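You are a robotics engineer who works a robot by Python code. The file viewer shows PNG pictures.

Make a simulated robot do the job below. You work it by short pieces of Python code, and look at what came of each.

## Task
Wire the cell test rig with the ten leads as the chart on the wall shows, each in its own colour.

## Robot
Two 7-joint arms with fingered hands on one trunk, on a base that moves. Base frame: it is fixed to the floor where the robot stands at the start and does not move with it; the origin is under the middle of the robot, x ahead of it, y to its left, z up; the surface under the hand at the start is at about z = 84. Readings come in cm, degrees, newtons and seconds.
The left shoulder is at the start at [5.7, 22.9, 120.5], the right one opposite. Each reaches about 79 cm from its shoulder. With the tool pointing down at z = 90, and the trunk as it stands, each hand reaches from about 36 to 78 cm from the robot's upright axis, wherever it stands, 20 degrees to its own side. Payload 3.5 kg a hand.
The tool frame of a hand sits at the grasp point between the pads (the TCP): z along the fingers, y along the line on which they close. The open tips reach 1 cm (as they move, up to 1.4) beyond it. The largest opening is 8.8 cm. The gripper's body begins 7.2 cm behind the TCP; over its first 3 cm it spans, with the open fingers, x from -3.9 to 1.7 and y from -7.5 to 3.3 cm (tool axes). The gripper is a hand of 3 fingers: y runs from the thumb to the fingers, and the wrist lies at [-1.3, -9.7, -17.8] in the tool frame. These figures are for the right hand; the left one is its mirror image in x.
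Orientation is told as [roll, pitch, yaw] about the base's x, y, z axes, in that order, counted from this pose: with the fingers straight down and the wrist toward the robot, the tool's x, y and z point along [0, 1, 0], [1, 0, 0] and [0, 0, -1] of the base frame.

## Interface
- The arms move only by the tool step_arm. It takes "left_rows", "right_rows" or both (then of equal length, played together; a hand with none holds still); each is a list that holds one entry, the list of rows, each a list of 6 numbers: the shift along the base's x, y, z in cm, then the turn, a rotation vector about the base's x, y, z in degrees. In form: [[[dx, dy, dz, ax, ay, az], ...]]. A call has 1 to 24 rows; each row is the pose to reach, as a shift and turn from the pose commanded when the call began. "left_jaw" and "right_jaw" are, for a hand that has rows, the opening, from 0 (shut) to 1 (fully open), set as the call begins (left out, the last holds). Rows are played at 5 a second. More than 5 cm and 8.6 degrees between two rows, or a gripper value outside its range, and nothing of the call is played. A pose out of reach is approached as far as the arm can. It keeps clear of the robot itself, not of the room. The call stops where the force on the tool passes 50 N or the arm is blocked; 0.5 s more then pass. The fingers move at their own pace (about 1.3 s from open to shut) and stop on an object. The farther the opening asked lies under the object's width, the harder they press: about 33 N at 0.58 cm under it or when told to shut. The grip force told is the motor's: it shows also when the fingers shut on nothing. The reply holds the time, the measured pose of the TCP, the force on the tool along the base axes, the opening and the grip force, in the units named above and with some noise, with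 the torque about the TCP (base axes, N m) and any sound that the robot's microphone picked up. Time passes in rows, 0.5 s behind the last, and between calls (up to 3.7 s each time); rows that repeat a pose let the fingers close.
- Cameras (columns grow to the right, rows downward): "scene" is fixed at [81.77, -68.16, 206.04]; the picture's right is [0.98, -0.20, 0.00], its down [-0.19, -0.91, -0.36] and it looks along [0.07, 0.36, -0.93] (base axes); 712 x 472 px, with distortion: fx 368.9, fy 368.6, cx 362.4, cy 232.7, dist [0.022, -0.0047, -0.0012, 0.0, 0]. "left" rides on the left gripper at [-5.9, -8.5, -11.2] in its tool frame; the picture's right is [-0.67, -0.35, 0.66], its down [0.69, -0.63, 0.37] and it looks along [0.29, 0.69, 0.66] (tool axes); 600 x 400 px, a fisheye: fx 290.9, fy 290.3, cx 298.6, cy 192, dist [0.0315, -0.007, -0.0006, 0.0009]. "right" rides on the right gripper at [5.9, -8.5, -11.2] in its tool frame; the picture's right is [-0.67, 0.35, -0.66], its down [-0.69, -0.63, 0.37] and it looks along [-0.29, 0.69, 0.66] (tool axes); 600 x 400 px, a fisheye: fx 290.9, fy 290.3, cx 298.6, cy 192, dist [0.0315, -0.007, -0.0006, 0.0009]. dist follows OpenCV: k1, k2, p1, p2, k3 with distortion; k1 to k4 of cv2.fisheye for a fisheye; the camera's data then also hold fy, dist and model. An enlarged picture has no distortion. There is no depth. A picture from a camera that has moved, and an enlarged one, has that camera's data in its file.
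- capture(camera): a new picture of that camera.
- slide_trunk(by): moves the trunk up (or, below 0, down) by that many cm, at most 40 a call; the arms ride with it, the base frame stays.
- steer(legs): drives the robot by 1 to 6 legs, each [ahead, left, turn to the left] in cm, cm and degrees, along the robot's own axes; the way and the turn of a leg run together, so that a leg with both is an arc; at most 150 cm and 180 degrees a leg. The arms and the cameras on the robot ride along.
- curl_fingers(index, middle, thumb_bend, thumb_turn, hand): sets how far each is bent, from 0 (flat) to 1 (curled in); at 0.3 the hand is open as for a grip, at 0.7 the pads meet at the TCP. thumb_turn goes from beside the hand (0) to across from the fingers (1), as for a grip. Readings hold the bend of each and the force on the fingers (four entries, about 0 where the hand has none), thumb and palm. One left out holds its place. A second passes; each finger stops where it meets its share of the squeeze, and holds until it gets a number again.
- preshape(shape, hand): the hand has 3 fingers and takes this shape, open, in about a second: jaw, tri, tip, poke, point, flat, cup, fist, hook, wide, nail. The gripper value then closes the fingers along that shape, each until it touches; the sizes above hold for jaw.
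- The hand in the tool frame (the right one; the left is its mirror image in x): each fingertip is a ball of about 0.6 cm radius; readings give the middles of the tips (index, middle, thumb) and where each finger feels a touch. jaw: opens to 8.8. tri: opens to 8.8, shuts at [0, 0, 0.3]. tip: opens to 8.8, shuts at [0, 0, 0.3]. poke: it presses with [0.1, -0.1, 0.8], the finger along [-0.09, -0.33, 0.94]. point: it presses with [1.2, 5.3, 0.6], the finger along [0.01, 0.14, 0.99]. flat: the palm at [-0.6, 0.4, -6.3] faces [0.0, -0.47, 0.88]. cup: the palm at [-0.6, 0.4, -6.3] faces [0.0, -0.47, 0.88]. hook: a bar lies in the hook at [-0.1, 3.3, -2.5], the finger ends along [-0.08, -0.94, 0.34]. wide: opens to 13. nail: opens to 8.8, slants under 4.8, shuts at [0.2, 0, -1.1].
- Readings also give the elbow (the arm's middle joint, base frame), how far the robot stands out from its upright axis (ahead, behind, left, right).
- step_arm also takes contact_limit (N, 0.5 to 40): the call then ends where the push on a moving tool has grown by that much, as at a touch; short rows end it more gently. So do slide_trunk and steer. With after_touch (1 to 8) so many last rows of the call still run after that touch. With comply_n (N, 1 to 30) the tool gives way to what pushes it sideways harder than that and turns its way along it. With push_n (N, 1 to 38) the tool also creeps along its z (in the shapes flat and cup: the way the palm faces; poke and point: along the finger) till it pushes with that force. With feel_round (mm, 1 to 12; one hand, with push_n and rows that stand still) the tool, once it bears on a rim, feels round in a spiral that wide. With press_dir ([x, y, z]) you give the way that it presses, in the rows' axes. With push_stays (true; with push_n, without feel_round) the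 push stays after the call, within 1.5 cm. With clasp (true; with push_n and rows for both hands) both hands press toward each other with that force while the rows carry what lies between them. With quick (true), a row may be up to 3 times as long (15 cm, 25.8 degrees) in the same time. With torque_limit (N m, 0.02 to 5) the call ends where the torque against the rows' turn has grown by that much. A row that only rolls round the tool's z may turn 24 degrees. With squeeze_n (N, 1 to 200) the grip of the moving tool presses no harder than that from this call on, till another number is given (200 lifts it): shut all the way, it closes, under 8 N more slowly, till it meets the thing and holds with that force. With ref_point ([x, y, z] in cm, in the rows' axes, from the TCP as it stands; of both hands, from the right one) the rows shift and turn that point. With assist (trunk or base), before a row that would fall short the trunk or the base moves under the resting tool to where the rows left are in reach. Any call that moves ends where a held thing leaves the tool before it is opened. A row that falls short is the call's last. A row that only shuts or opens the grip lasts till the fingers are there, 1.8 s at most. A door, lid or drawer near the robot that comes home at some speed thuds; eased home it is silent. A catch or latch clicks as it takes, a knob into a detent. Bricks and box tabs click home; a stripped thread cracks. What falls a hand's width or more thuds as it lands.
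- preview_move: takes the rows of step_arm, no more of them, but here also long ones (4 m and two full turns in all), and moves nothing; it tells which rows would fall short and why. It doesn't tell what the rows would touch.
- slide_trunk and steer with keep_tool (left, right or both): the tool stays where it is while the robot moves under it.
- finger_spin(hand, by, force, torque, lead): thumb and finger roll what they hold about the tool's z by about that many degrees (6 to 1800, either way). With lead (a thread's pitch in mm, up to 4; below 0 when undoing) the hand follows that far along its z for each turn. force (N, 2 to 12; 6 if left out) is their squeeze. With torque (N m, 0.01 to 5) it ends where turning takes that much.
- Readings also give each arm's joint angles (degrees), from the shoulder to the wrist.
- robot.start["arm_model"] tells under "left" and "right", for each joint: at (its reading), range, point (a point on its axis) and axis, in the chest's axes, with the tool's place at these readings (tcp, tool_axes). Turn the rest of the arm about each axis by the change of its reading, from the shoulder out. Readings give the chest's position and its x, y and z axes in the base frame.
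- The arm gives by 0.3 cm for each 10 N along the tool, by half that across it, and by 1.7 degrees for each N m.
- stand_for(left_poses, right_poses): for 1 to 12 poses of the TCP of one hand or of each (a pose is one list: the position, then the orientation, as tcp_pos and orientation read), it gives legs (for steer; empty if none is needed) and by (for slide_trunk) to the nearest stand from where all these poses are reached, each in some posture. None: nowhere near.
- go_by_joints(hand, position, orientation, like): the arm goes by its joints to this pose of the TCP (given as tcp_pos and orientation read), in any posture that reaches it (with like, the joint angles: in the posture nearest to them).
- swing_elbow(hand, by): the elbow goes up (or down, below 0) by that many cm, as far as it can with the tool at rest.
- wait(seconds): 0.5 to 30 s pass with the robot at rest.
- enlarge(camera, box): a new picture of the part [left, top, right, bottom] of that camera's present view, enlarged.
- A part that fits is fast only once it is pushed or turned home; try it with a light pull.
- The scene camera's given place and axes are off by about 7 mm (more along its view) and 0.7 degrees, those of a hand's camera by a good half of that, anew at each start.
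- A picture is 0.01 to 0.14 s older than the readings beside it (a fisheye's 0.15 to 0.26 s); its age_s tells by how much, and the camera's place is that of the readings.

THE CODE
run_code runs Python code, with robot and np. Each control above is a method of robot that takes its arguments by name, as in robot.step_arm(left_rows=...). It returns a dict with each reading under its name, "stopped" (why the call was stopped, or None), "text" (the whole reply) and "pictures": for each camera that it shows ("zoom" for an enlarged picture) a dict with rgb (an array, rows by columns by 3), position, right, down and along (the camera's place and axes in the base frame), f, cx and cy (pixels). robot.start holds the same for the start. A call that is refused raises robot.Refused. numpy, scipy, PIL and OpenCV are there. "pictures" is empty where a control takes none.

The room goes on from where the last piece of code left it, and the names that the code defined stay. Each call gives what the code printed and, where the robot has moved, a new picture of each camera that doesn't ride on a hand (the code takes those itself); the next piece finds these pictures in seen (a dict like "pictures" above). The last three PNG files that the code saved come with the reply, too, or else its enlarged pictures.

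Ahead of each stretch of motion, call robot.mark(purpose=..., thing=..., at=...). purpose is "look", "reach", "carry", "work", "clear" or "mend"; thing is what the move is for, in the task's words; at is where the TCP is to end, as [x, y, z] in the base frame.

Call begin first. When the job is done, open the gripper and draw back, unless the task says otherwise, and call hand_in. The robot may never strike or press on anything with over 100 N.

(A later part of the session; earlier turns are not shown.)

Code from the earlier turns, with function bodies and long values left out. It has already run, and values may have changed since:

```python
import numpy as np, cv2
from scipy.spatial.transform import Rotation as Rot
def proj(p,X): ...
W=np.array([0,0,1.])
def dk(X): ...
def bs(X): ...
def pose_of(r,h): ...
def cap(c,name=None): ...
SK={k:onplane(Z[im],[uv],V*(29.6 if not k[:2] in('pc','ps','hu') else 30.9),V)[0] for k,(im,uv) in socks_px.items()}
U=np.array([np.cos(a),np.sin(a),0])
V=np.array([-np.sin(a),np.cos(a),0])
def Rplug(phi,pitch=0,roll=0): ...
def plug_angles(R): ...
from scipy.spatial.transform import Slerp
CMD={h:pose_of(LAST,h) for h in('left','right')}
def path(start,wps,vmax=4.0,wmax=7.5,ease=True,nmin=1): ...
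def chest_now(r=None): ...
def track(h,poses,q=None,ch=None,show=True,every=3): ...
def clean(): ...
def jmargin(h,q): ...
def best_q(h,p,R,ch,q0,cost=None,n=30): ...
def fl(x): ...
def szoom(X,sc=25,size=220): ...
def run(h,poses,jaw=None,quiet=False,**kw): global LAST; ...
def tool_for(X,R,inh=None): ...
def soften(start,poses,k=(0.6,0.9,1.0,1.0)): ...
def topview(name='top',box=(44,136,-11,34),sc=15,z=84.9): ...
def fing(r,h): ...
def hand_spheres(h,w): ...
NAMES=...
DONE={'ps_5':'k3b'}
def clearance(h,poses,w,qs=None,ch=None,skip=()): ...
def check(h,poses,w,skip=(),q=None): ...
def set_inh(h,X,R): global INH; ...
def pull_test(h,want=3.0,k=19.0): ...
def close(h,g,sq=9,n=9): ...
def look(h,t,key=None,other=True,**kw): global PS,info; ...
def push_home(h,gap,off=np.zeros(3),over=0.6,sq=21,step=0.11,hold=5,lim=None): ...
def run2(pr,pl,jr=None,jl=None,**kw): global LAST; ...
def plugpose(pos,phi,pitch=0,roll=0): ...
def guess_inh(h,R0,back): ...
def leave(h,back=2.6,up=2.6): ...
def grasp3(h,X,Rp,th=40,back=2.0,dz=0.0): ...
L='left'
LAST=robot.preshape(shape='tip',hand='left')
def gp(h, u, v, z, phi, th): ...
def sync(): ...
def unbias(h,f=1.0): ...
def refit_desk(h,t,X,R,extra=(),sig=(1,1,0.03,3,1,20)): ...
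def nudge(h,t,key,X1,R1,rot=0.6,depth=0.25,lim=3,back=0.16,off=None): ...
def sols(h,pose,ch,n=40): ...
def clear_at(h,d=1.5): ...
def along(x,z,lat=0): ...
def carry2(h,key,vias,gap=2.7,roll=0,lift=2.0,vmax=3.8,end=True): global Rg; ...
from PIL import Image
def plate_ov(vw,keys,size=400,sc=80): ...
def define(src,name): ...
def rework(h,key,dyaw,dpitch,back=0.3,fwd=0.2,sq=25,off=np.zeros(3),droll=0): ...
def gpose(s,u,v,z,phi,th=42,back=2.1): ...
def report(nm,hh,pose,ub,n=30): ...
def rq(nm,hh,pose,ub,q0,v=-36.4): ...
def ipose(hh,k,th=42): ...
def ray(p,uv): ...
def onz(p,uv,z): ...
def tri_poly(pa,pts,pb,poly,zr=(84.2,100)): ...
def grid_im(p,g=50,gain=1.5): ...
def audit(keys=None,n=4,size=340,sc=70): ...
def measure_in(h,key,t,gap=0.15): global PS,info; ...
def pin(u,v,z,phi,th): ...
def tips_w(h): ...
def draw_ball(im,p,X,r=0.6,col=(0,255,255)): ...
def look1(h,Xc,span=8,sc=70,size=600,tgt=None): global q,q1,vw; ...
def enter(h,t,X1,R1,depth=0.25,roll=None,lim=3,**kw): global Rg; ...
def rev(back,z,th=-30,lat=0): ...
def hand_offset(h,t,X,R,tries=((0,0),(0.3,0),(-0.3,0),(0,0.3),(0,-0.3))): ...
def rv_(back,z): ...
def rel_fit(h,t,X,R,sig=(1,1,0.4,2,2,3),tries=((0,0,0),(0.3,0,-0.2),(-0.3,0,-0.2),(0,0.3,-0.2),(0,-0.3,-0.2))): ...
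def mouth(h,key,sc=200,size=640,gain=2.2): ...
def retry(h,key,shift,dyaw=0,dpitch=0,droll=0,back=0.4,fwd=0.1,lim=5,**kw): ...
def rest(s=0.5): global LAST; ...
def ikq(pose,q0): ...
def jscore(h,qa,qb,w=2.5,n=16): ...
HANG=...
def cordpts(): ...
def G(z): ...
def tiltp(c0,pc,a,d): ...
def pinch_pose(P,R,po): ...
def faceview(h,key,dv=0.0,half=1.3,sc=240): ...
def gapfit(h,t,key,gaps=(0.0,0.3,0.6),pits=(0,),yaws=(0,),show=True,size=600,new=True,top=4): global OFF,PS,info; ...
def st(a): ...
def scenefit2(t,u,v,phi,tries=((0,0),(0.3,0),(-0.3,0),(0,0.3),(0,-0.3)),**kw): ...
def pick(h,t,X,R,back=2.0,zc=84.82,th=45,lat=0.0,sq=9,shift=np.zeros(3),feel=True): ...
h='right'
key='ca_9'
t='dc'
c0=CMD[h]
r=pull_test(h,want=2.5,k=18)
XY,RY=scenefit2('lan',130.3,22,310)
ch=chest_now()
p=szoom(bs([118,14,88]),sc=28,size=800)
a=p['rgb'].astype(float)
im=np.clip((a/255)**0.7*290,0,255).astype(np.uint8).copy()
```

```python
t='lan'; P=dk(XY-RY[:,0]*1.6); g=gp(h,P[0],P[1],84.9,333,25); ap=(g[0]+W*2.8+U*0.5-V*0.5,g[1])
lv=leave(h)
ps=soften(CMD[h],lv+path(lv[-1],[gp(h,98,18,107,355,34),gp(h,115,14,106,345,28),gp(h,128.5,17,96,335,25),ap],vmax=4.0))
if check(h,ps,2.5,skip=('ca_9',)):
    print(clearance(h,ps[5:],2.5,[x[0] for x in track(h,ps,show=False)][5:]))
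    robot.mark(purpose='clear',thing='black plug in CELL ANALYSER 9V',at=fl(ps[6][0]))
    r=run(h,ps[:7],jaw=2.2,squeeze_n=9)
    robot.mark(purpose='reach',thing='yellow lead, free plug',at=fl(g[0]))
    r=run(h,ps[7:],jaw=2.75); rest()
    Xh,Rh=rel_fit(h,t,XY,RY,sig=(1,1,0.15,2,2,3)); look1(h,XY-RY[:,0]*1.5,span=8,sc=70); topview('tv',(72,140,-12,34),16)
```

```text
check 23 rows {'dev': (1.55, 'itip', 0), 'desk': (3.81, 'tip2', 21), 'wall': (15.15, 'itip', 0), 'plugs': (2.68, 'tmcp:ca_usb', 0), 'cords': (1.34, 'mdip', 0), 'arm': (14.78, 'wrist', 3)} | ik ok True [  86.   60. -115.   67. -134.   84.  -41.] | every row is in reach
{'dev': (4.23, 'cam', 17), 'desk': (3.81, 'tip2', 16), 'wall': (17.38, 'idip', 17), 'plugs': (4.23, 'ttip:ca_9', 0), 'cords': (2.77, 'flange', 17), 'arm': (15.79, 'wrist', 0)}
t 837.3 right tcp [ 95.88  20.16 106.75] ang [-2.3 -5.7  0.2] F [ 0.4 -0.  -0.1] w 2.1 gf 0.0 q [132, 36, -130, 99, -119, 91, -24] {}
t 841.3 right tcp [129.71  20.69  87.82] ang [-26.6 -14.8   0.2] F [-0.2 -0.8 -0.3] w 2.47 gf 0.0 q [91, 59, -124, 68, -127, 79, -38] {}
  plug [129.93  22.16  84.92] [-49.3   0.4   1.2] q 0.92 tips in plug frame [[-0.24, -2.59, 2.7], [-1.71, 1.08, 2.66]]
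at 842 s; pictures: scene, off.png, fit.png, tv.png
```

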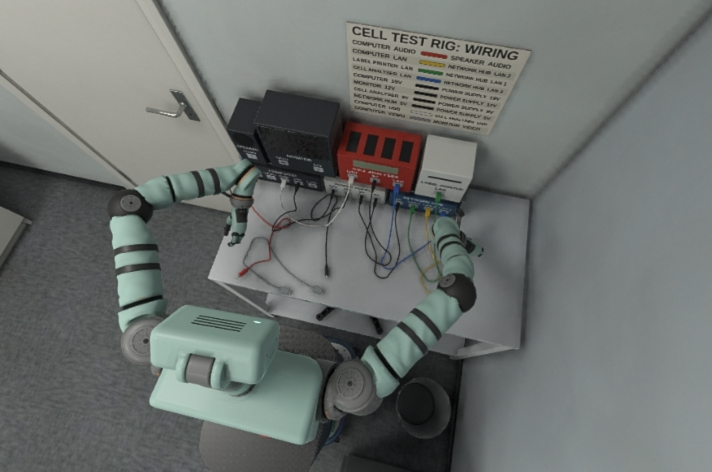

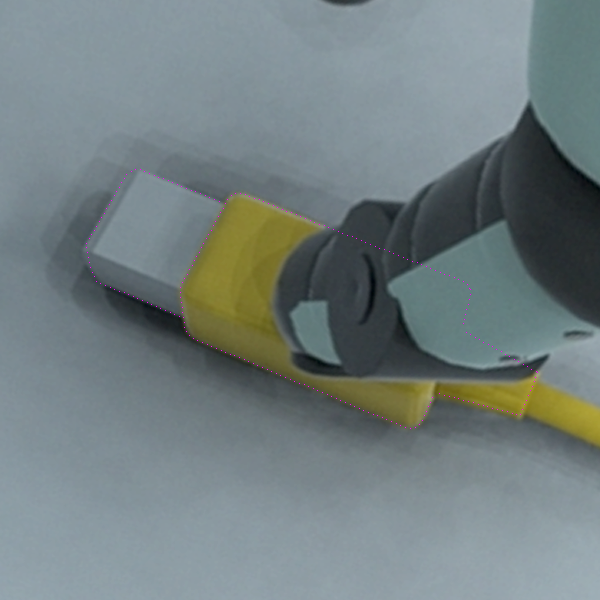

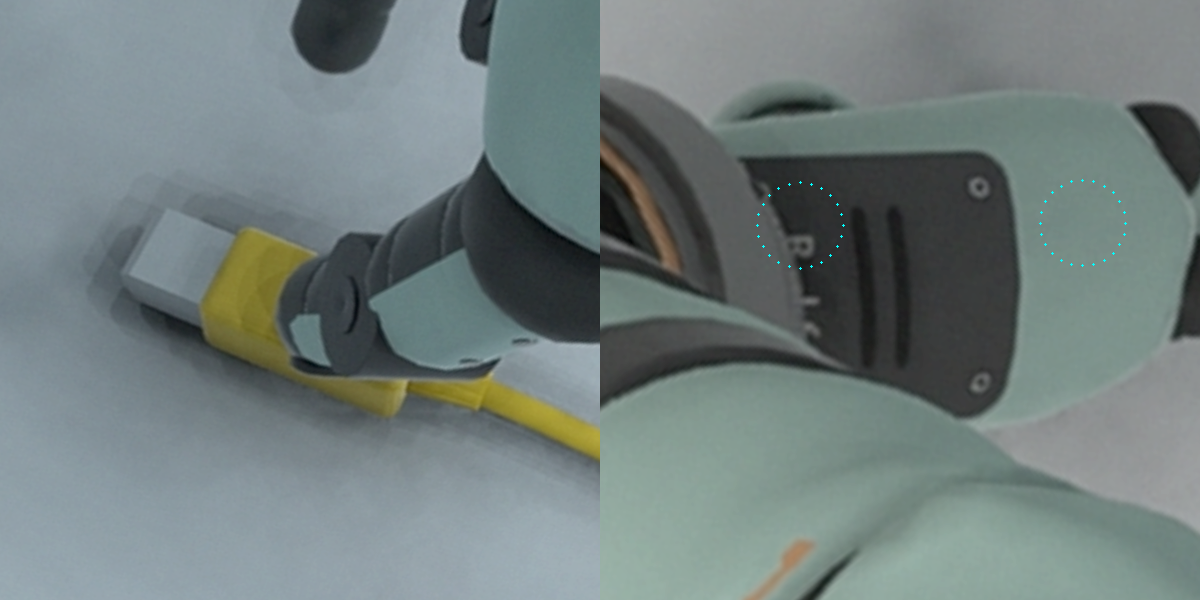

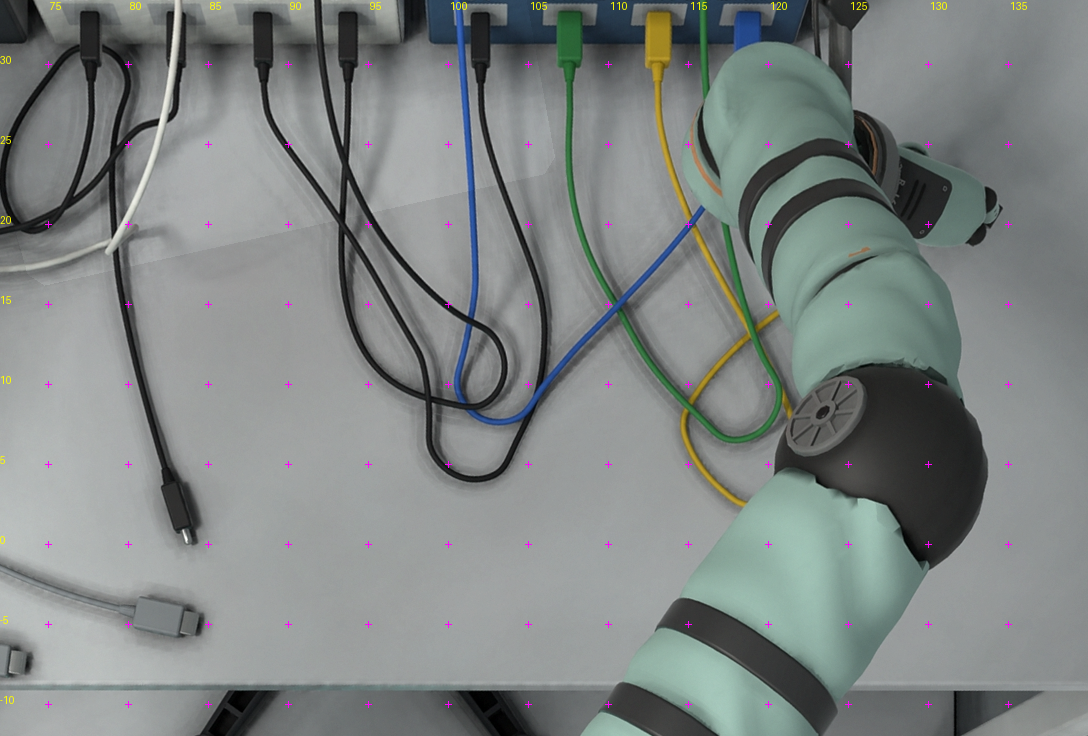

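```python
c=pose_of(LAST,h); po=c[1].T@(tips_w(h).mean(0)-c[0]); po[1]=0; bias=c[0]-CMD[h][0]
P=Xh-Rh[:,0]*1.65; P[2]=84.92; g=(P-CMD[h][1]@po-bias*0.6,CMD[h][1])
ps=path(CMD[h],[(g[0]+W*1.3,g[1])],vmax=1.0,ease=False)+[(g[0]+W*x,g[1]) for x in(0.85,0.5,0.25,0.08,0,0)]
r=run(h,ps,contact_limit=2.0); print(((tips_w(h)-Xh)@Rh).round(2),tips_w(h)[:,2])
if not r['stopped'] or tips_w(h)[:,2].max()<85.2:
    r=close(h,CMD[h],sq=7,n=9); print(((tips_w(h)-Xh)@Rh).round(2))
rest(); Xh2,Rh2=rel_fit(h,t,Xh,Rplug(322),sig=(1,1,0.15,4,4,20))
```

```text
t 844.0 right tcp [128.59  21.01  85.33] ang [-26.9 -14.8   0.2] F [ 0.5 -0.3  0.1] w 2.47 gf 0.0 q [87, 55, -123, 65, -127, 78, -36] {}
[[-0.91 -1.68  0.18]
 [-2.36  2.01  0.15]] [85.06 85.09]
t 846.5 right tcp [128.6   21.01  85.34] ang [-26.9 -14.8   0.2] F [ 0.2 -0.5  0.2] w 1.33 gf 7.4 q [87, 55, -123, 65, -127, 78, -36] {}
   tips [[0.04, 1.22, 0.28], [-0.67, -0.24, -4.91], [0.02, -1.07, 0.25]] ff [6.1, 0.1, 0.1, 0.0, 6.1, 0.0] touch [[0.08, 0.91, 0.31], None, [-0.12, -0.66, 0.21]] bend [0.64, 1.0, 0.65, 1.0]
[[-1.15 -1.07  0.21]
 [-2.04  1.04  0.2 ]]
  plug [129.8   22.54  84.87] [-40.   -0.2   1.3] q 0.93 tips in plug frame [[-1.52, -1.21, 0.25], [-2.06, 1.02, 0.23]]
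at 847 s; pictures: scene, off.png
```

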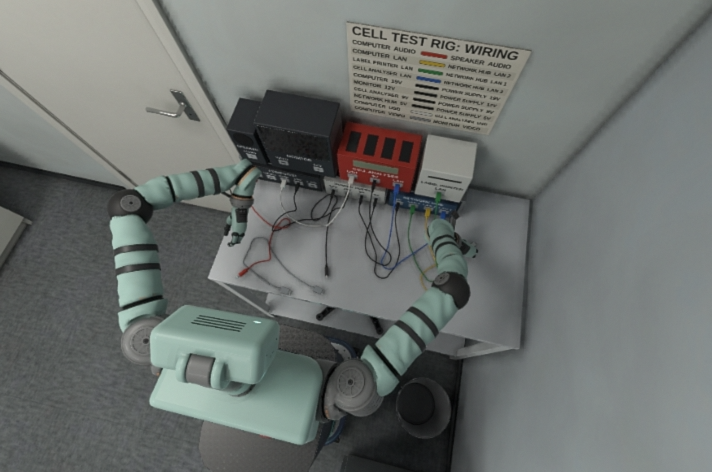

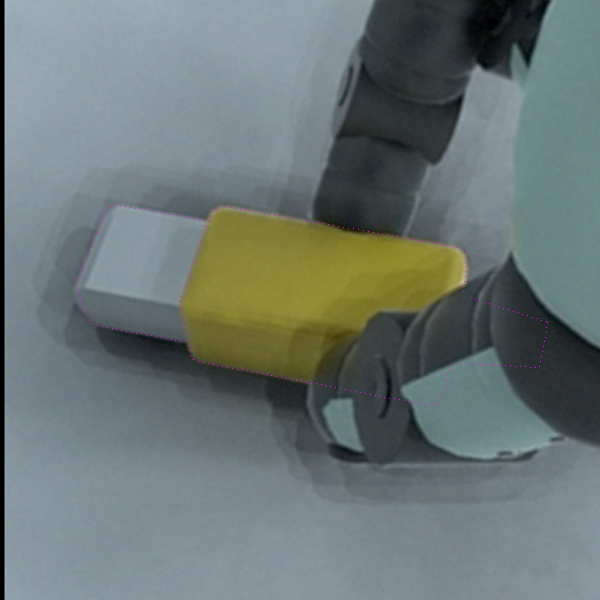

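```python
set_inh(h,Xh2-(pose_of(LAST,h)[0]-CMD[h][0]),Rh2)
ps=carry2(h,key,[((131,17,86.8),319),((131.5,9,87),308),((128.5,0.5,87),282),((119.5,-5.5,87),243),((107,-6.5,87),205)],end=False,lift=1.2,vmax=3.2)
if check(h,ps,1.2):
    robot.mark(purpose='carry',thing='yellow plug toward COMPUTER LAN (to hand over to the left hand)',at=fl(ps[-1][0]))
    r=run(h,ps); fing(r,h); rest(); print(dk(LAST.get(h+'_mean force',[0,0,0])))
    topview('tv',(72,140,-12,34),16)
    p=cap(h); Image.fromarray(p['rgb']).save('hc.png'); clean()
```

```text
check 25 rows {'dev': (3.95, 'cam', 3), 'desk': (1.1, 'tip2', 0), 'wall': (17.55, 'cam', 3), 'plugs': (3.6, 'cam:lp_lan', 3), 'cords': (0.22, 'flange', 0), 'arm': (41.93, 'wrist', 23)} | ik ok True [ 68.  69. -86. 100. -87. 100.  64.] | every row is in reach
t 850.2 right tcp [124.93  -1.65  87.72] ang [-75.2 -15.   -1.3] F [ 0.2  0.3 -0.5] w 1.33 gf 6.9 q [91, 74, -122, 103, -122, 106, 2] {}
t 852.7 right tcp [106.22  -4.82  87.68] ang [-142.5  -14.9   -1.3] F [ 1.3  0.4 -0.2] w 1.33 gf 7.5 q [73, 70, -93, 100, -82, 96, 64] {}
   tips [[0.04, 1.22, 0.28], [-0.67, -0.24, -4.91], [0.02, -1.07, 0.25]] ff [5.8, 0.0, 0.0, 0.0, 6.0, 0.0] touch [[0.1, 0.85, 0.36], None, [-0.12, -0.74, 0.2]] bend [0.64, 1.0, 0.65, 1.0]
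[ 0.2  -0.06 -0.35]
at 855 s; pictures: scene, tv.png, hc.png
```

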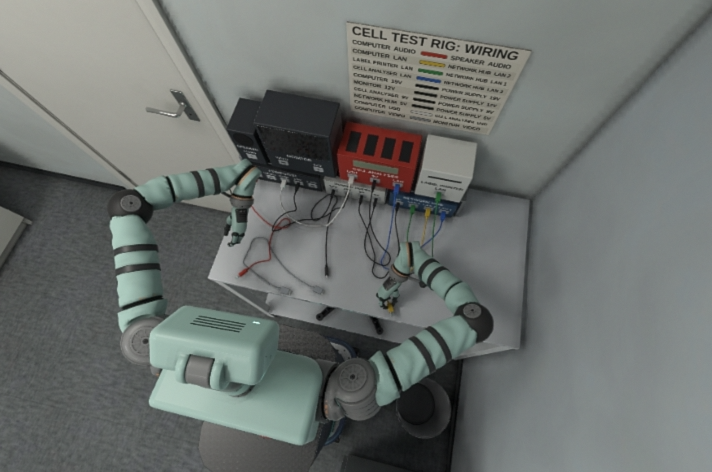

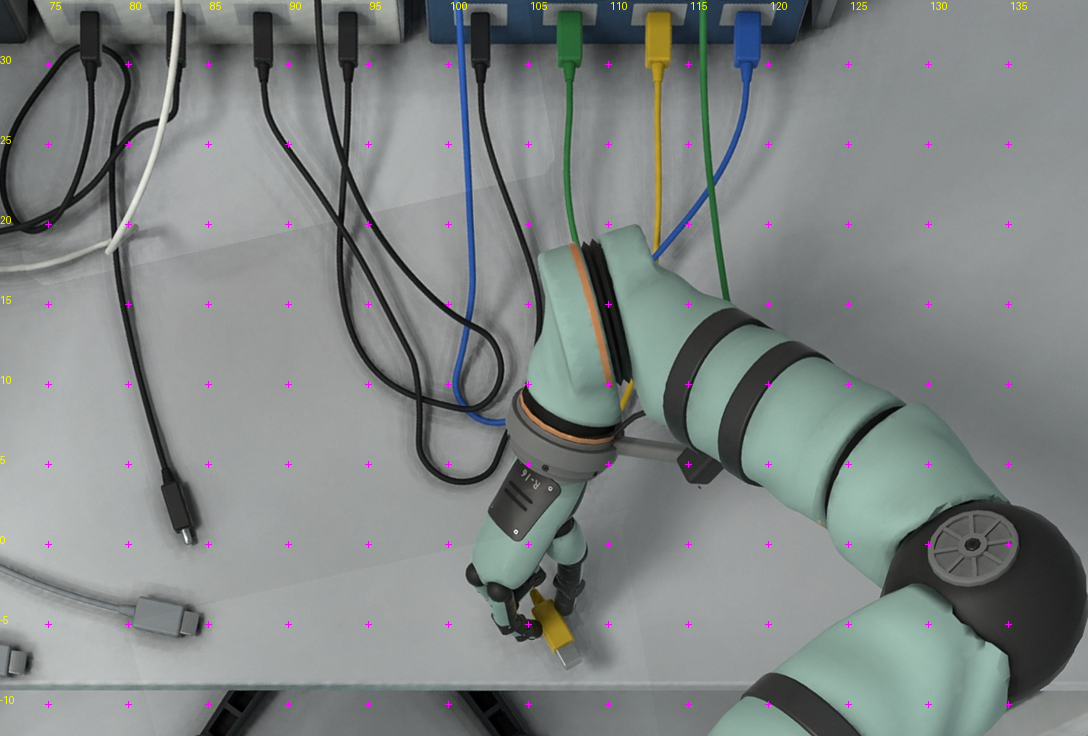

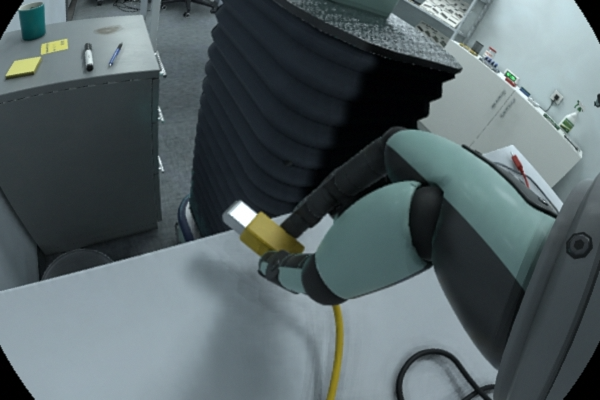

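```python
wp=[plugpose((98,-6,86.8),198),plugpose((91.5,-5.5,85.8),192),plugpose((91,-5.5,85.15),192)]
ps=path(CMD[h],wp,vmax=1.6)
if check(h,ps,1.2):
    r=run(h,ps,contact_limit=2.5); fing(r,h)
    if not r['stopped']:
        c=CMD[h]; r=run(h,[(c[0]-W*x,c[1]) for x in np.arange(0.08,0.6,0.08)],contact_limit=1.2); print(tips_w(h)[:,2])
    rest(); p=cap(h); Image.fromarray(p['rgb']).save('hc.png'); topview('tv',(72,140,-12,34),16); clean()
```

```text
check 12 rows {'dev': (18.03, 'wrist', 9), 'desk': (1.43, 'tip2', 11), 'wall': (19.38, 'elbow', 0), 'plugs': (13.21, 'wrist:ca_lan', 8), 'cords': (7.43, 'flange', 11), 'arm': (28.99, 'palm2', 11)} | ik ok True [ 68.  51. -83.  97. -81.  81.  95.] | every row is in reach
t 865.7 right tcp [90.59 -3.48 85.6 ] ang [-155.   -14.8   -0.9] F [-0.2  0.1  0.4] w 1.17 gf 7.4 q [71, 51, -86, 98, -79, 79, 96] {}
   tips [[0.04, 1.22, 0.28], [-0.67, -0.24, -4.91], [0.02, -1.13, 0.36]] ff [6.2, 0.0, 0.1, 0.0, 6.5, 0.1] touch [[0.11, 0.89, 0.29], None, [-0.05, -0.7, 0.3]] bend [0.64, 1.0, 0.66, 1.0]
t 867.4 right tcp [90.57 -3.41 85.35] ang [-155.   -14.8   -0.9] F [-0.5 -0.3  0.5] w 1.18 gf 7.0 q [70, 51, -86, 98, -79, 79, 95] {}
  !! stopped/off stopped in row 6 (right hand): the force on the tool changed by as much as was asked; the commanded pose now lies on the row's line, as far along as the tool got 0.35 0.5
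[85.13 85.02]
at 868 s; pictures: scene, hc.png, tv.png
```

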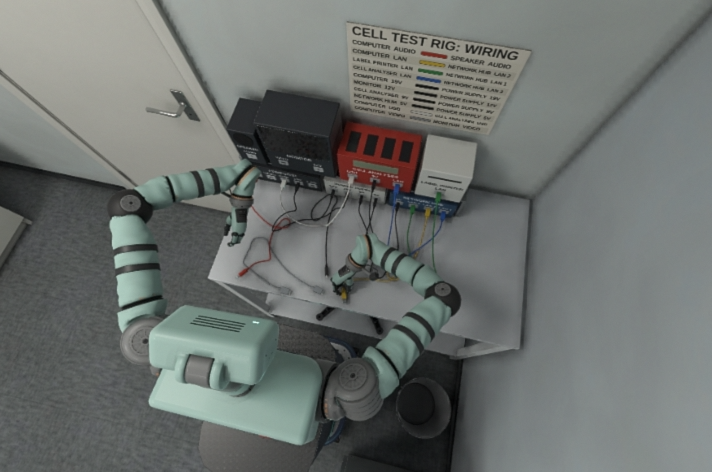

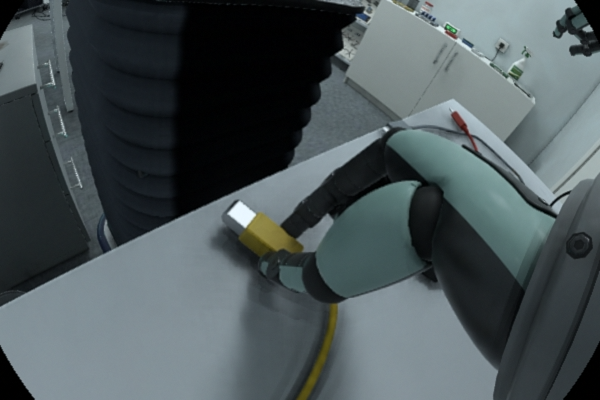

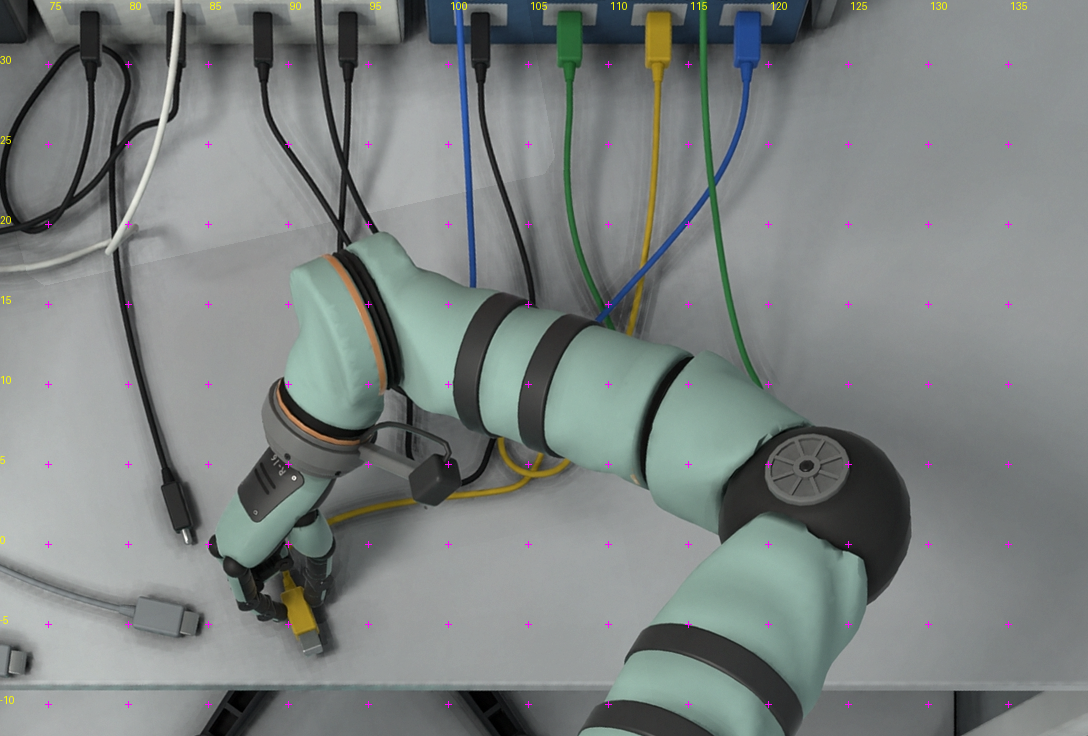

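```python
c=CMD[h]
pr=[c,c,(c[0]+W*0.6,c[1]),(c[0]+W*2.2,c[1])]; pr=pr+path(pr[-1],[gp(h,97,-5,94,205,27),gp(h,118,-6,99,205,30)],vmax=3.6)
pl=path(CMD[L],[gp(L,70,-1,100,165,42),gp(L,80,-2,96,185,44)],vmax=3.0)
n=max(len(pr),len(pl)+5); pl=[CMD[L]]*(n-len(pl))+pl; print(len(pr),len(pl))
if check(h,pr,2.5) and check(L,pl,2.4):
    robot.mark(purpose='clear',thing='yellow plug laid down for the left hand',at=fl(pr[-1][0]))
    r=run2(pr,pl,jr=2.5,jl=2.4); rest()
    topview('tv',(72,130,-12,34),20)
    p=szoom(bs([108,10,85]),sc=45,size=800); a=p['rgb'].astype(float); Image.fromarray(np.clip((a/255)**0.7*290,0,255).astype(np.uint8)).save('z.png'); clean()
```

```text
14 15
  check 14 rows {'dev': (17.9, 'wrist', 0), 'desk': (1.15, 'tip2', 1), 'wall': (14.52, 'elbow', 13), 'plugs': (13.1, 'wrist:ca_9', 0), 'cords': (7.11, 'flange', 1), 'arm': (28.19, 'palm1', 3)} | ik ok True [ 78.  91. -90.  98. -87. 121.  50.] | every row is in reach
  check 15 rows {'dev': (10.16, 'wrist', 5), 'desk': (11.87, 'tip2', 14), 'wall': (23.76, 'wrist', 5), 'plugs': (18.21, 'flange:ca_usb', 14), 'cords': (14.78, 'palm2', 14), 'arm': (5.44, 'idip', 14)} | ik ok True [ 85.  41. -88.  93. -52.  63. 133.] | every row is in reach
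t 872.1 right tcp [118.15  -5.99  99.37] ang [-154.9  -10.     0.3] F [ 0.9 -0.5  1.6] w 2.63 gf 0.0 q [78, 92, -90, 99, -87, 121, 51] {}
t 872.1 left tcp [79.92 -1.91 96.02] ang [-175.4    4.1    0.4] F [-0.6 -0.7  0.3] w 2.55 gf 0.0 q [85, 42, -89, 94, -51, 63, 133] {}
at 873 s; pictures: scene, tv.png, z.png
```

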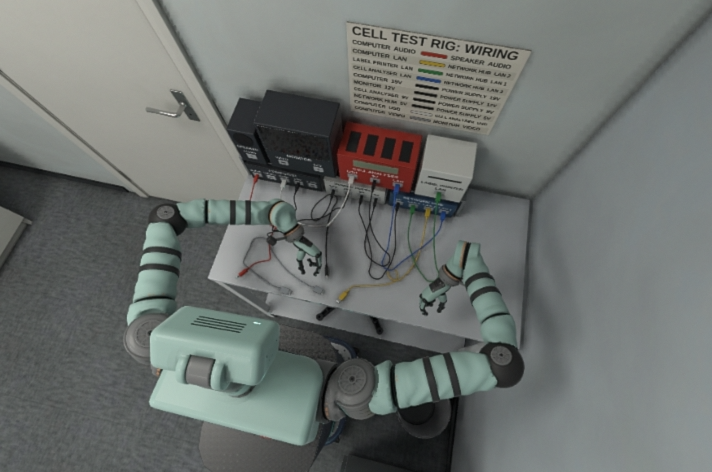

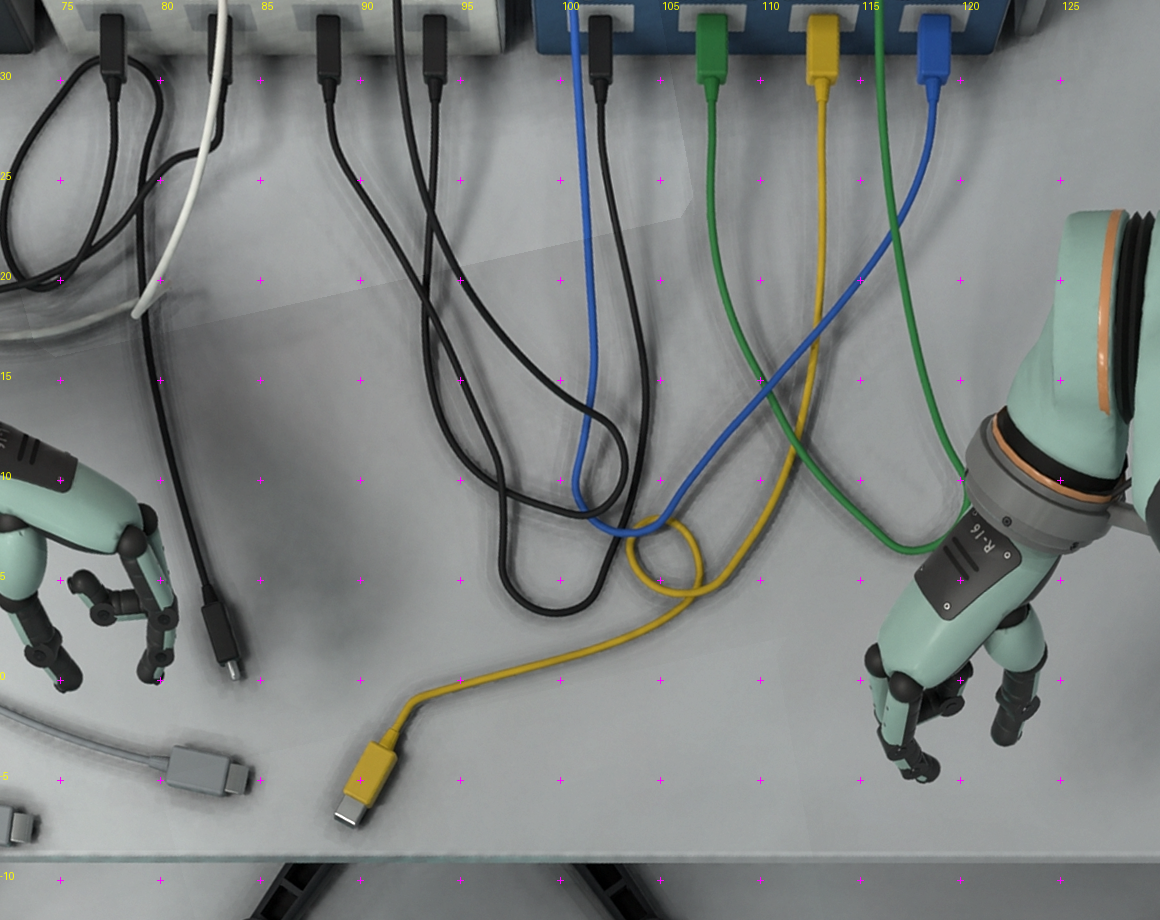

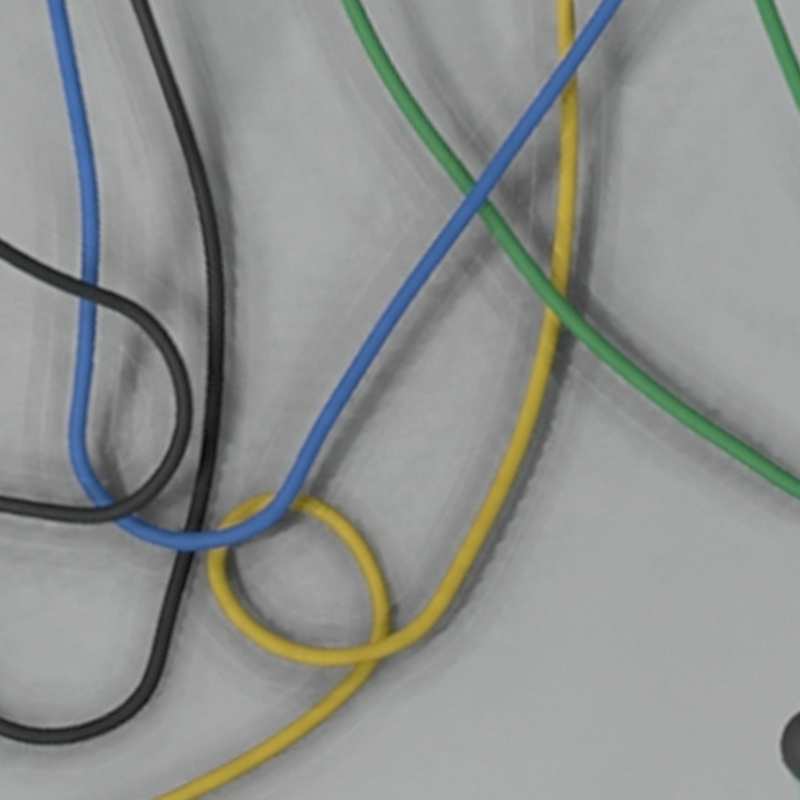

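```python
HANG['k4']=[(93.2,27.4,100.6),(93.3,24,98.3),(95,18,93),(99,13,88),(103,11,85.5)]
h=L; t='lan'; key='pc_lan'
XY,RY=scenefit2('lan',89.8,-6.0,152)
g=grasp3(L,XY,Rplug(plug_angles(RY)[0]),th=45,back=2.0); ap=(g[0]-RY[:,0]*0.6+W*2.8,g[1])
ps=soften(CMD[L],path(CMD[L],[(ap[0]-U*2+W*3,Slerp([0,1],Rot.from_matrix([CMD[L][1],g[1]]))(0.75).as_matrix()),ap],vmax=3.0))
if check(L,ps,2.4):
    robot.mark(purpose='reach',thing='yellow lead, free plug',at=fl(g[0]))
    run(L,ps,jaw=2.4); rest()
    Xh,Rh=rel_fit(L,t,XY,RY,sig=(1,1,0.15,2,2,3)); look1(L,XY-RY[:,0]*1.5,span=8,sc=70)
```

```text
scene fit [89.79 -6.01 84.83] [151.3  -0.1  -1.7] 0.75 
  check 9 rows {'dev': (13.65, 'wrist', 7), 'desk': (3.48, 'tip2', 7), 'wall': (27.25, 'wrist', 7), 'plugs': (8.94, 'wrist:ca_usb', 5), 'cords': (4.92, 'wrist', 7), 'arm': (19.85, 'palm1', 8)} | ik ok True [ 85. -11. -96.  23. -70. 114.  81.] | every row is in reach
t 875.3 left tcp [91.04 -3.56 87.77] ang [150.9   4.8   0.2] F [ 1.  -1.1  0.1] w 2.55 gf 0.0 q [87, -8, -100, 29, -62, 109, 84] {}
  plug [89.95 -5.6  84.58] [152.   -0.5  -1.4] q 0.85 tips in plug frame [[-2.09, 1.64, 3.01], [-2.18, -1.97, 2.88]]
at 876 s; pictures: scene, off.png, fit.png
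```

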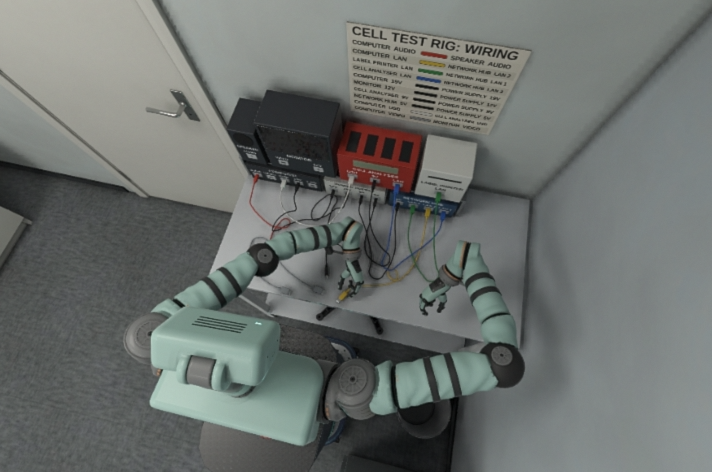

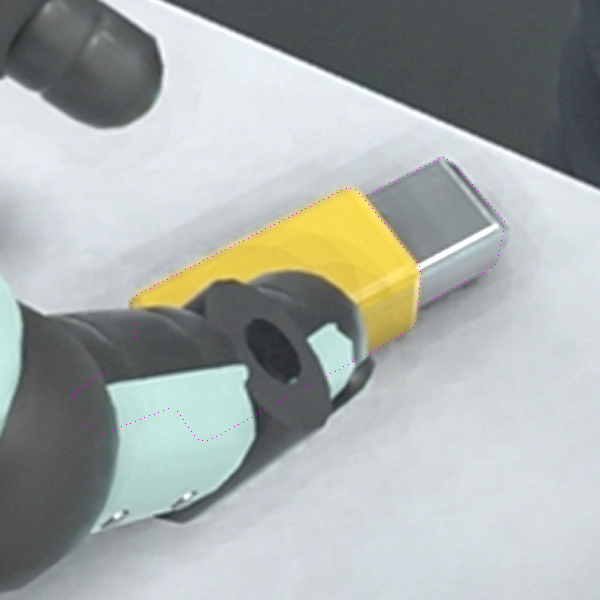

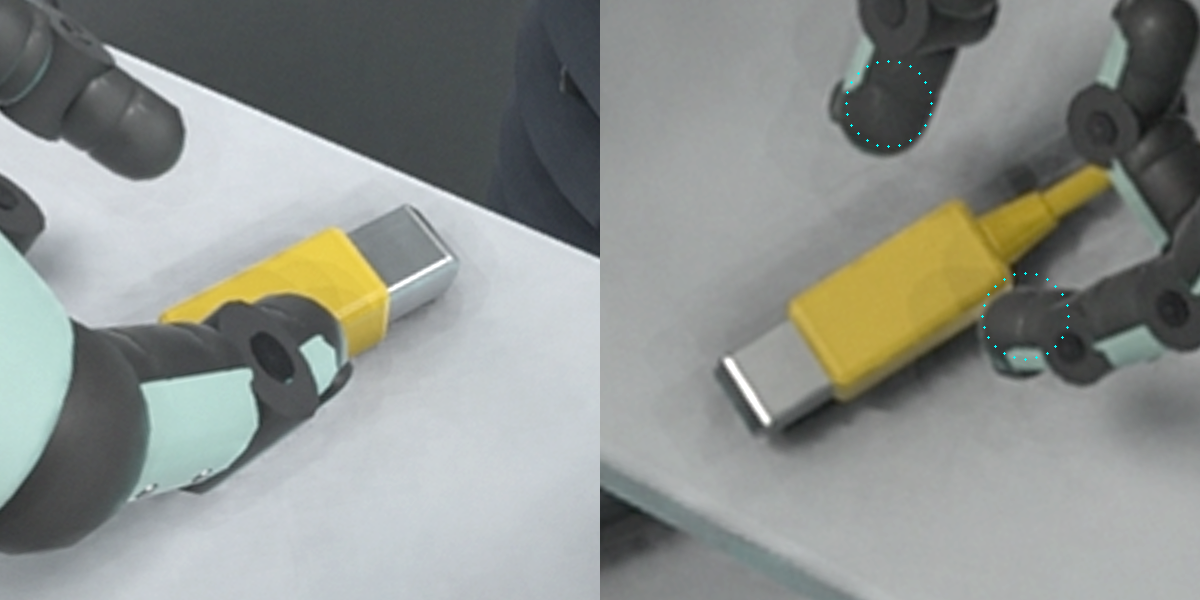

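```python
Xg=XY*0.4+Xh*0.6; Xg[2]=84.83
Rf=pick(L,t,Xg,RY,back=2.0,zc=84.85); rest()
Xh,Rh=rel_fit(L,t,Xg,RY,sig=(1,1,0.15,2,2,3)); look1(L,XY-RY[:,0]*1.5,span=8,sc=90)
```

```text
t 878.0 left tcp [90.93 -3.88 85.09] ang [150.9   4.8   0.2] F [-0.6  0.6  0. ] w 2.55 gf 0.0 q [83, -15, -103, 16, -65, 115, 76] {}
   tips in plug frame [[-1.94, 1.73, 0.06], [-1.99, -1.88, 0.01]] z [84.89 84.84]
  plug [89.8  -5.68 84.84] [151.8  -1.1  -1.4] q 0.81 tips in plug frame [[-1.89, 1.89, 0.07], [-1.97, -1.72, -0.06]]
at 879 s; pictures: scene, off.png, fit.png
```

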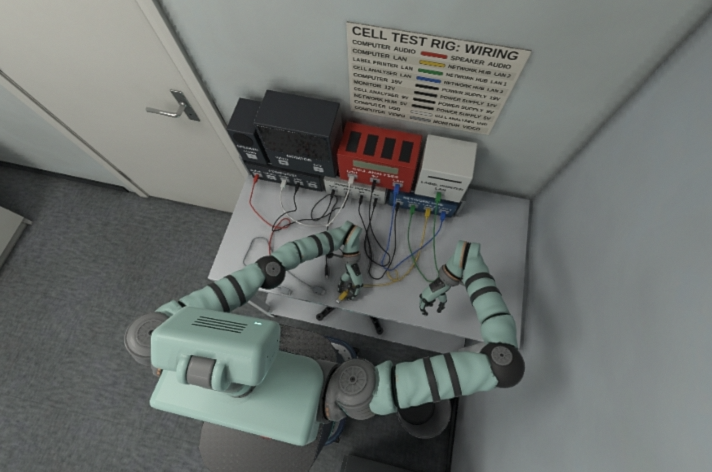

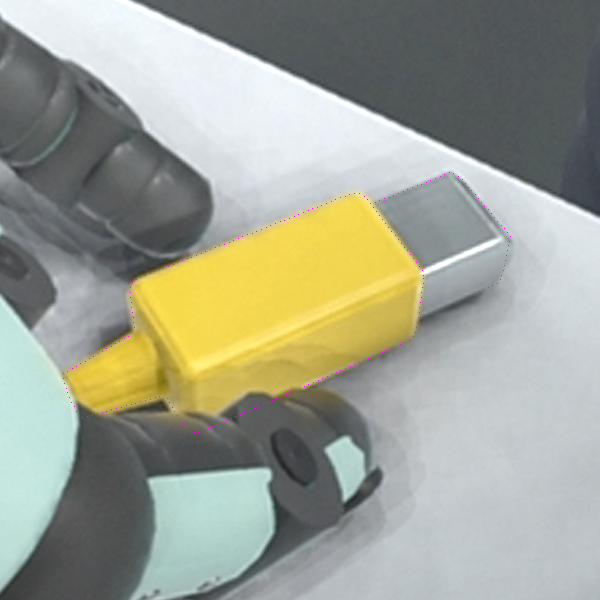

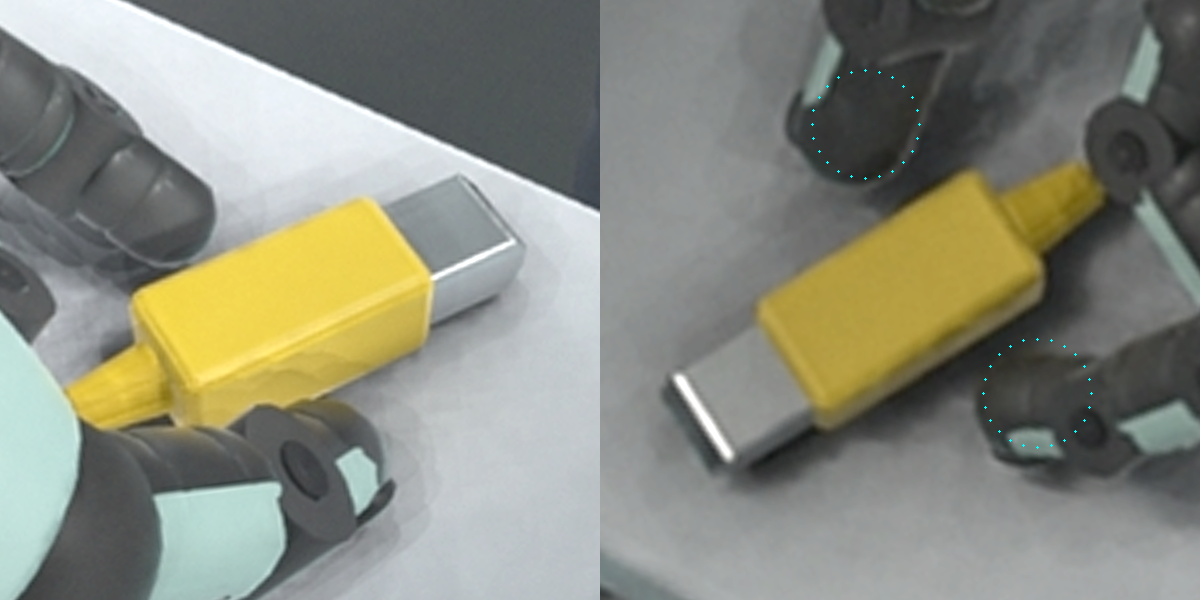

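```python
g=(CMD[L][0]-Rf[:,1]*0.08,CMD[L][1]); r=close(L,g,sq=10,n=7); print(((tips_w(L)-Xh)@Rf).round(2),dk(r.get(L+'_mean force',[0,0,0])))
ft=np.array(r[L+'_fingertips'])
if 2.0<ft[0][1]-ft[2][1]<2.8 and abs(ft[0][0]-ft[2][0])<0.4:
    INH=guess_inh(L,Rf,1.92)
    ps=carry2(L,key,[((87.5,-5.5,89),145),((81,-3.5,90.5),128)],end=False,vmax=3.0)
    ps2=path(ps[-1],[plugpose((75,-2,91),118),plugpose((71,-1,91),112)],vmax=1.0)
    if check(L,ps+ps2,1.2):
        robot.mark(purpose='carry',thing='yellow plug to COMPUTER LAN',at=fl(SK[key]-V*4))
        r=run(L,ps); fing(r,L)
        r=run(L,ps2,contact_limit=2.5); fing(r,L); rest(); print(dk(LAST.get(L+'_mean force',[0,0,0])))
        topview('tv',(62,130,-12,34),17); clean()
```

```text
t 880.9 left tcp [90.95 -3.88 85.1 ] ang [150.9   4.8   0.2] F [ 0.4 -0.   0.4] w 1.29 gf 10.5 q [83, -15, -103, 16, -65, 115, 76] {}
   tips [[-0.12, 1.31, 0.3], [0.64, -0.18, -4.89], [-0.02, -0.94, 0.16]] ff [8.1, 0.0, 0.1, 0.0, 8.0, 0.1] touch [[-0.1, 0.89, 0.32], None, [0.04, -0.64, 0.15]] bend [0.64, 1.0, 0.66, 1.0]
[[-1.83  1.45  0.14]
 [-2.01 -0.8   0.16]] [-0.08  0.01 -0.16]
  check 22 rows {'dev': (12.52, 'wrist', 15), 'desk': (0.77, 'tip2', 0), 'wall': (26.12, 'wrist', 15), 'plugs': (7.71, 'wrist:ca_usb', 15), 'cords': (3.85, 'wrist', 0), 'arm': (20.43, 'palm1', 3)} | ik ok False [  95.   11. -110.   57.  -86.  131.   45.] | every row is in reach
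t 883.4 left tcp [82.41 -2.03 90.67] ang [127.7   4.8   0.4] F [-0.5  0.1  1.1] w 1.36 gf 9.7 q [92, 0, -102, 43, -78, 127, 61] {}
   tips [[-0.12, 1.31, 0.3], [0.64, -0.18, -4.89], [-0.08, -1.01, 0.21]] ff [8.1, 0.0, 0.1, 0.0, 8.1, 0.0] touch [[-0.08, 0.88, 0.29], None, [-0.09, -0.68, 0.24]] bend [0.64, 1.0, 0.66, 1.0]
t 888.3 left tcp [72.7  -0.09 91.09] ang [111.6   5.1   0.5] F [0.5 0.4 0.2] w 1.36 gf 9.6 q [96, 11, -111, 58, -84, 131, 44] {}
   tips [[-0.12, 1.31, 0.3], [0.64, -0.18, -4.89], [-0.08, -1.01, 0.21]] ff [8.1, 0.0, 0.0, 0.1, 8.1, 0.1] touch [[-0.12, 0.98, 0.36], None, [-0.12, -0.61, 0.17]] bend [0.64, 1.0, 0.66, 1.0]
[ 0.21  0.19 -0.38]
at 889 s; pictures: scene, tv.png
```

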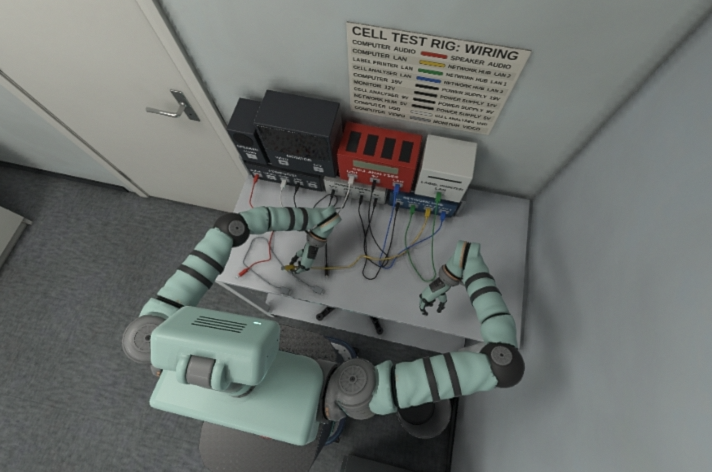

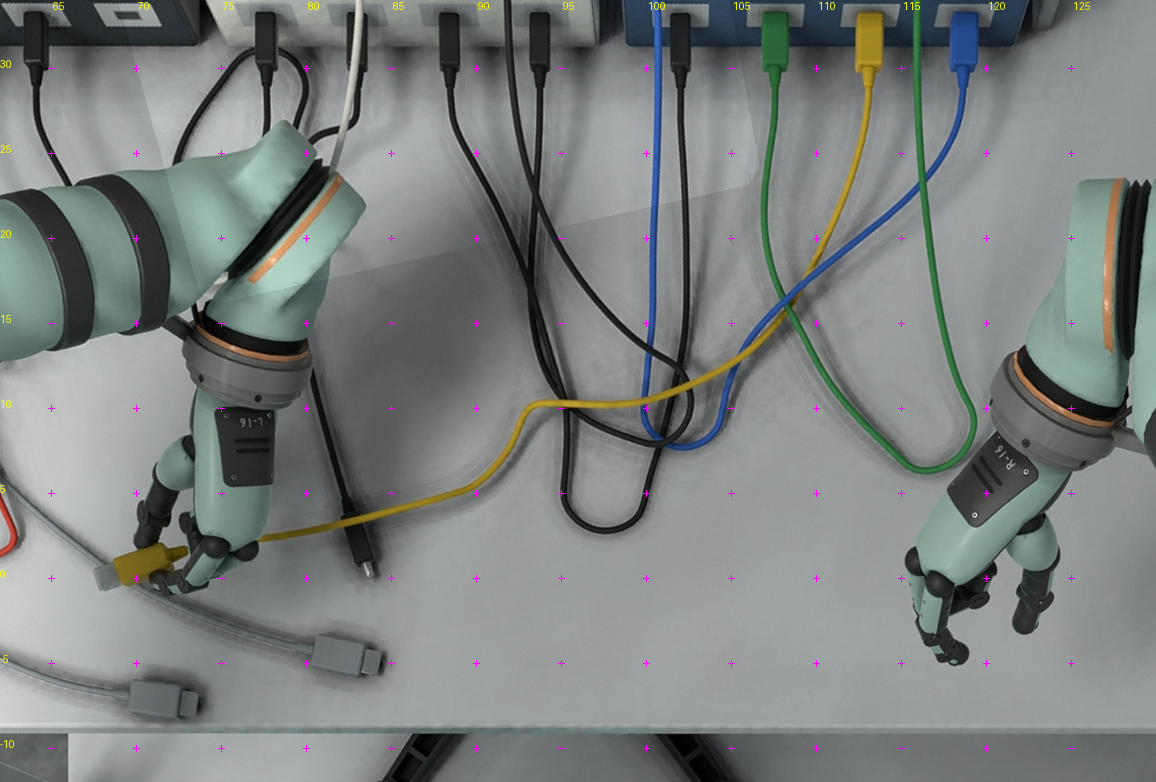

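```python
Rg=Rplug(0,0,0)
ps=path(CMD[L],[plugpose((69.5,3,92),80),plugpose((69.7,10,92.5),38),plugpose((70.2,17,91.2),12)],vmax=2.6)
ps2=soften(ps[-1],path(ps[-1],[plugpose((70.4,23,89.4),3),tool_for(SK[key]-V*2.9,Rg)],vmax=1.2,ease=False))
if check(L,ps+ps2,1.2):
    r=run(L,ps); fing(r,L)
    r=run(L,ps2,contact_limit=2.5); fing(r,L); rest(); print(dk(LAST.get(L+'_mean force',[0,0,0])))
    topview('tv',(62,130,-12,34),17)
    if not r['stopped']: X1,R1=look(L,t,key,other=False)
    clean()
```

```text
check 28 rows {'dev': (4.14, 'itip', 26), 'desk': (4.03, 'tip2', 26), 'wall': (17.74, 'itip', 26), 'plugs': (1.84, 'idip:pc_19', 26), 'cords': (3.08, 'flange', 27), 'arm': (21.91, 'wrist', 8)} | ik ok True [ 101.    7. -128.   60. -135.   89.  -13.] | every row is in reach
t 892.3 left tcp [70.77 14.98 91.36] ang [11.6  5.   0.5] F [ 0.4 -0.7  0.4] w 1.21 gf 10.4 q [113, 7, -127, 85, -127, 104, 3] {}
   tips [[0.01, 1.09, 0.34], [0.64, -0.18, -4.89], [0.07, -1.07, 0.32]] ff [7.5, 0.0, 0.0, 0.1, 7.8, 0.0] touch [[-0.03, 0.8, 0.33], None, [0.11, -0.75, 0.23]] bend [0.65, 1.0, 0.67, 1.0]
t 897.5 left tcp [70.48 26.27 88.26] ang [-0.4  4.7  0.4] F [-0.2 -0.2  0.1] w 1.47 gf 10.1 q [101, 7, -128, 61, -135, 89, -13] {}
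   tips [[-0.07, 1.15, 0.31], [0.64, -0.18, -4.89], [-0.09, -1.03, 0.2]] ff [8.4, 0.0, 0.0, 0.1, 8.6, 0.0] touch [[-0.09, 0.84, 0.3], None, [-0.09, -0.71, 0.25]] bend [0.66, 1.0, 0.65, 1.0]
[ 0.54 -0.14  0.2 ]
  cams {'left': (191, 1.0, np.float64(0.11))}
  cand 0.86 [-0.01 -2.93  0.01] [2.3 0.7 1.2] q 0.75 pinch [-1.87 -0.06  0.06] 
  cand 0.72 [-0.02 -2.93 -0.  ] [2.5 0.5 1.1] q 0.74 pinch [-1.87 -0.06  0.06] 
  cand 0.68 [-0.01 -2.93  0.01] [2.4 0.6 1. ] q 0.75 pinch [-1.87 -0.06  0.05]
at 898 s; pictures: scene, tv.png, fit.png
```

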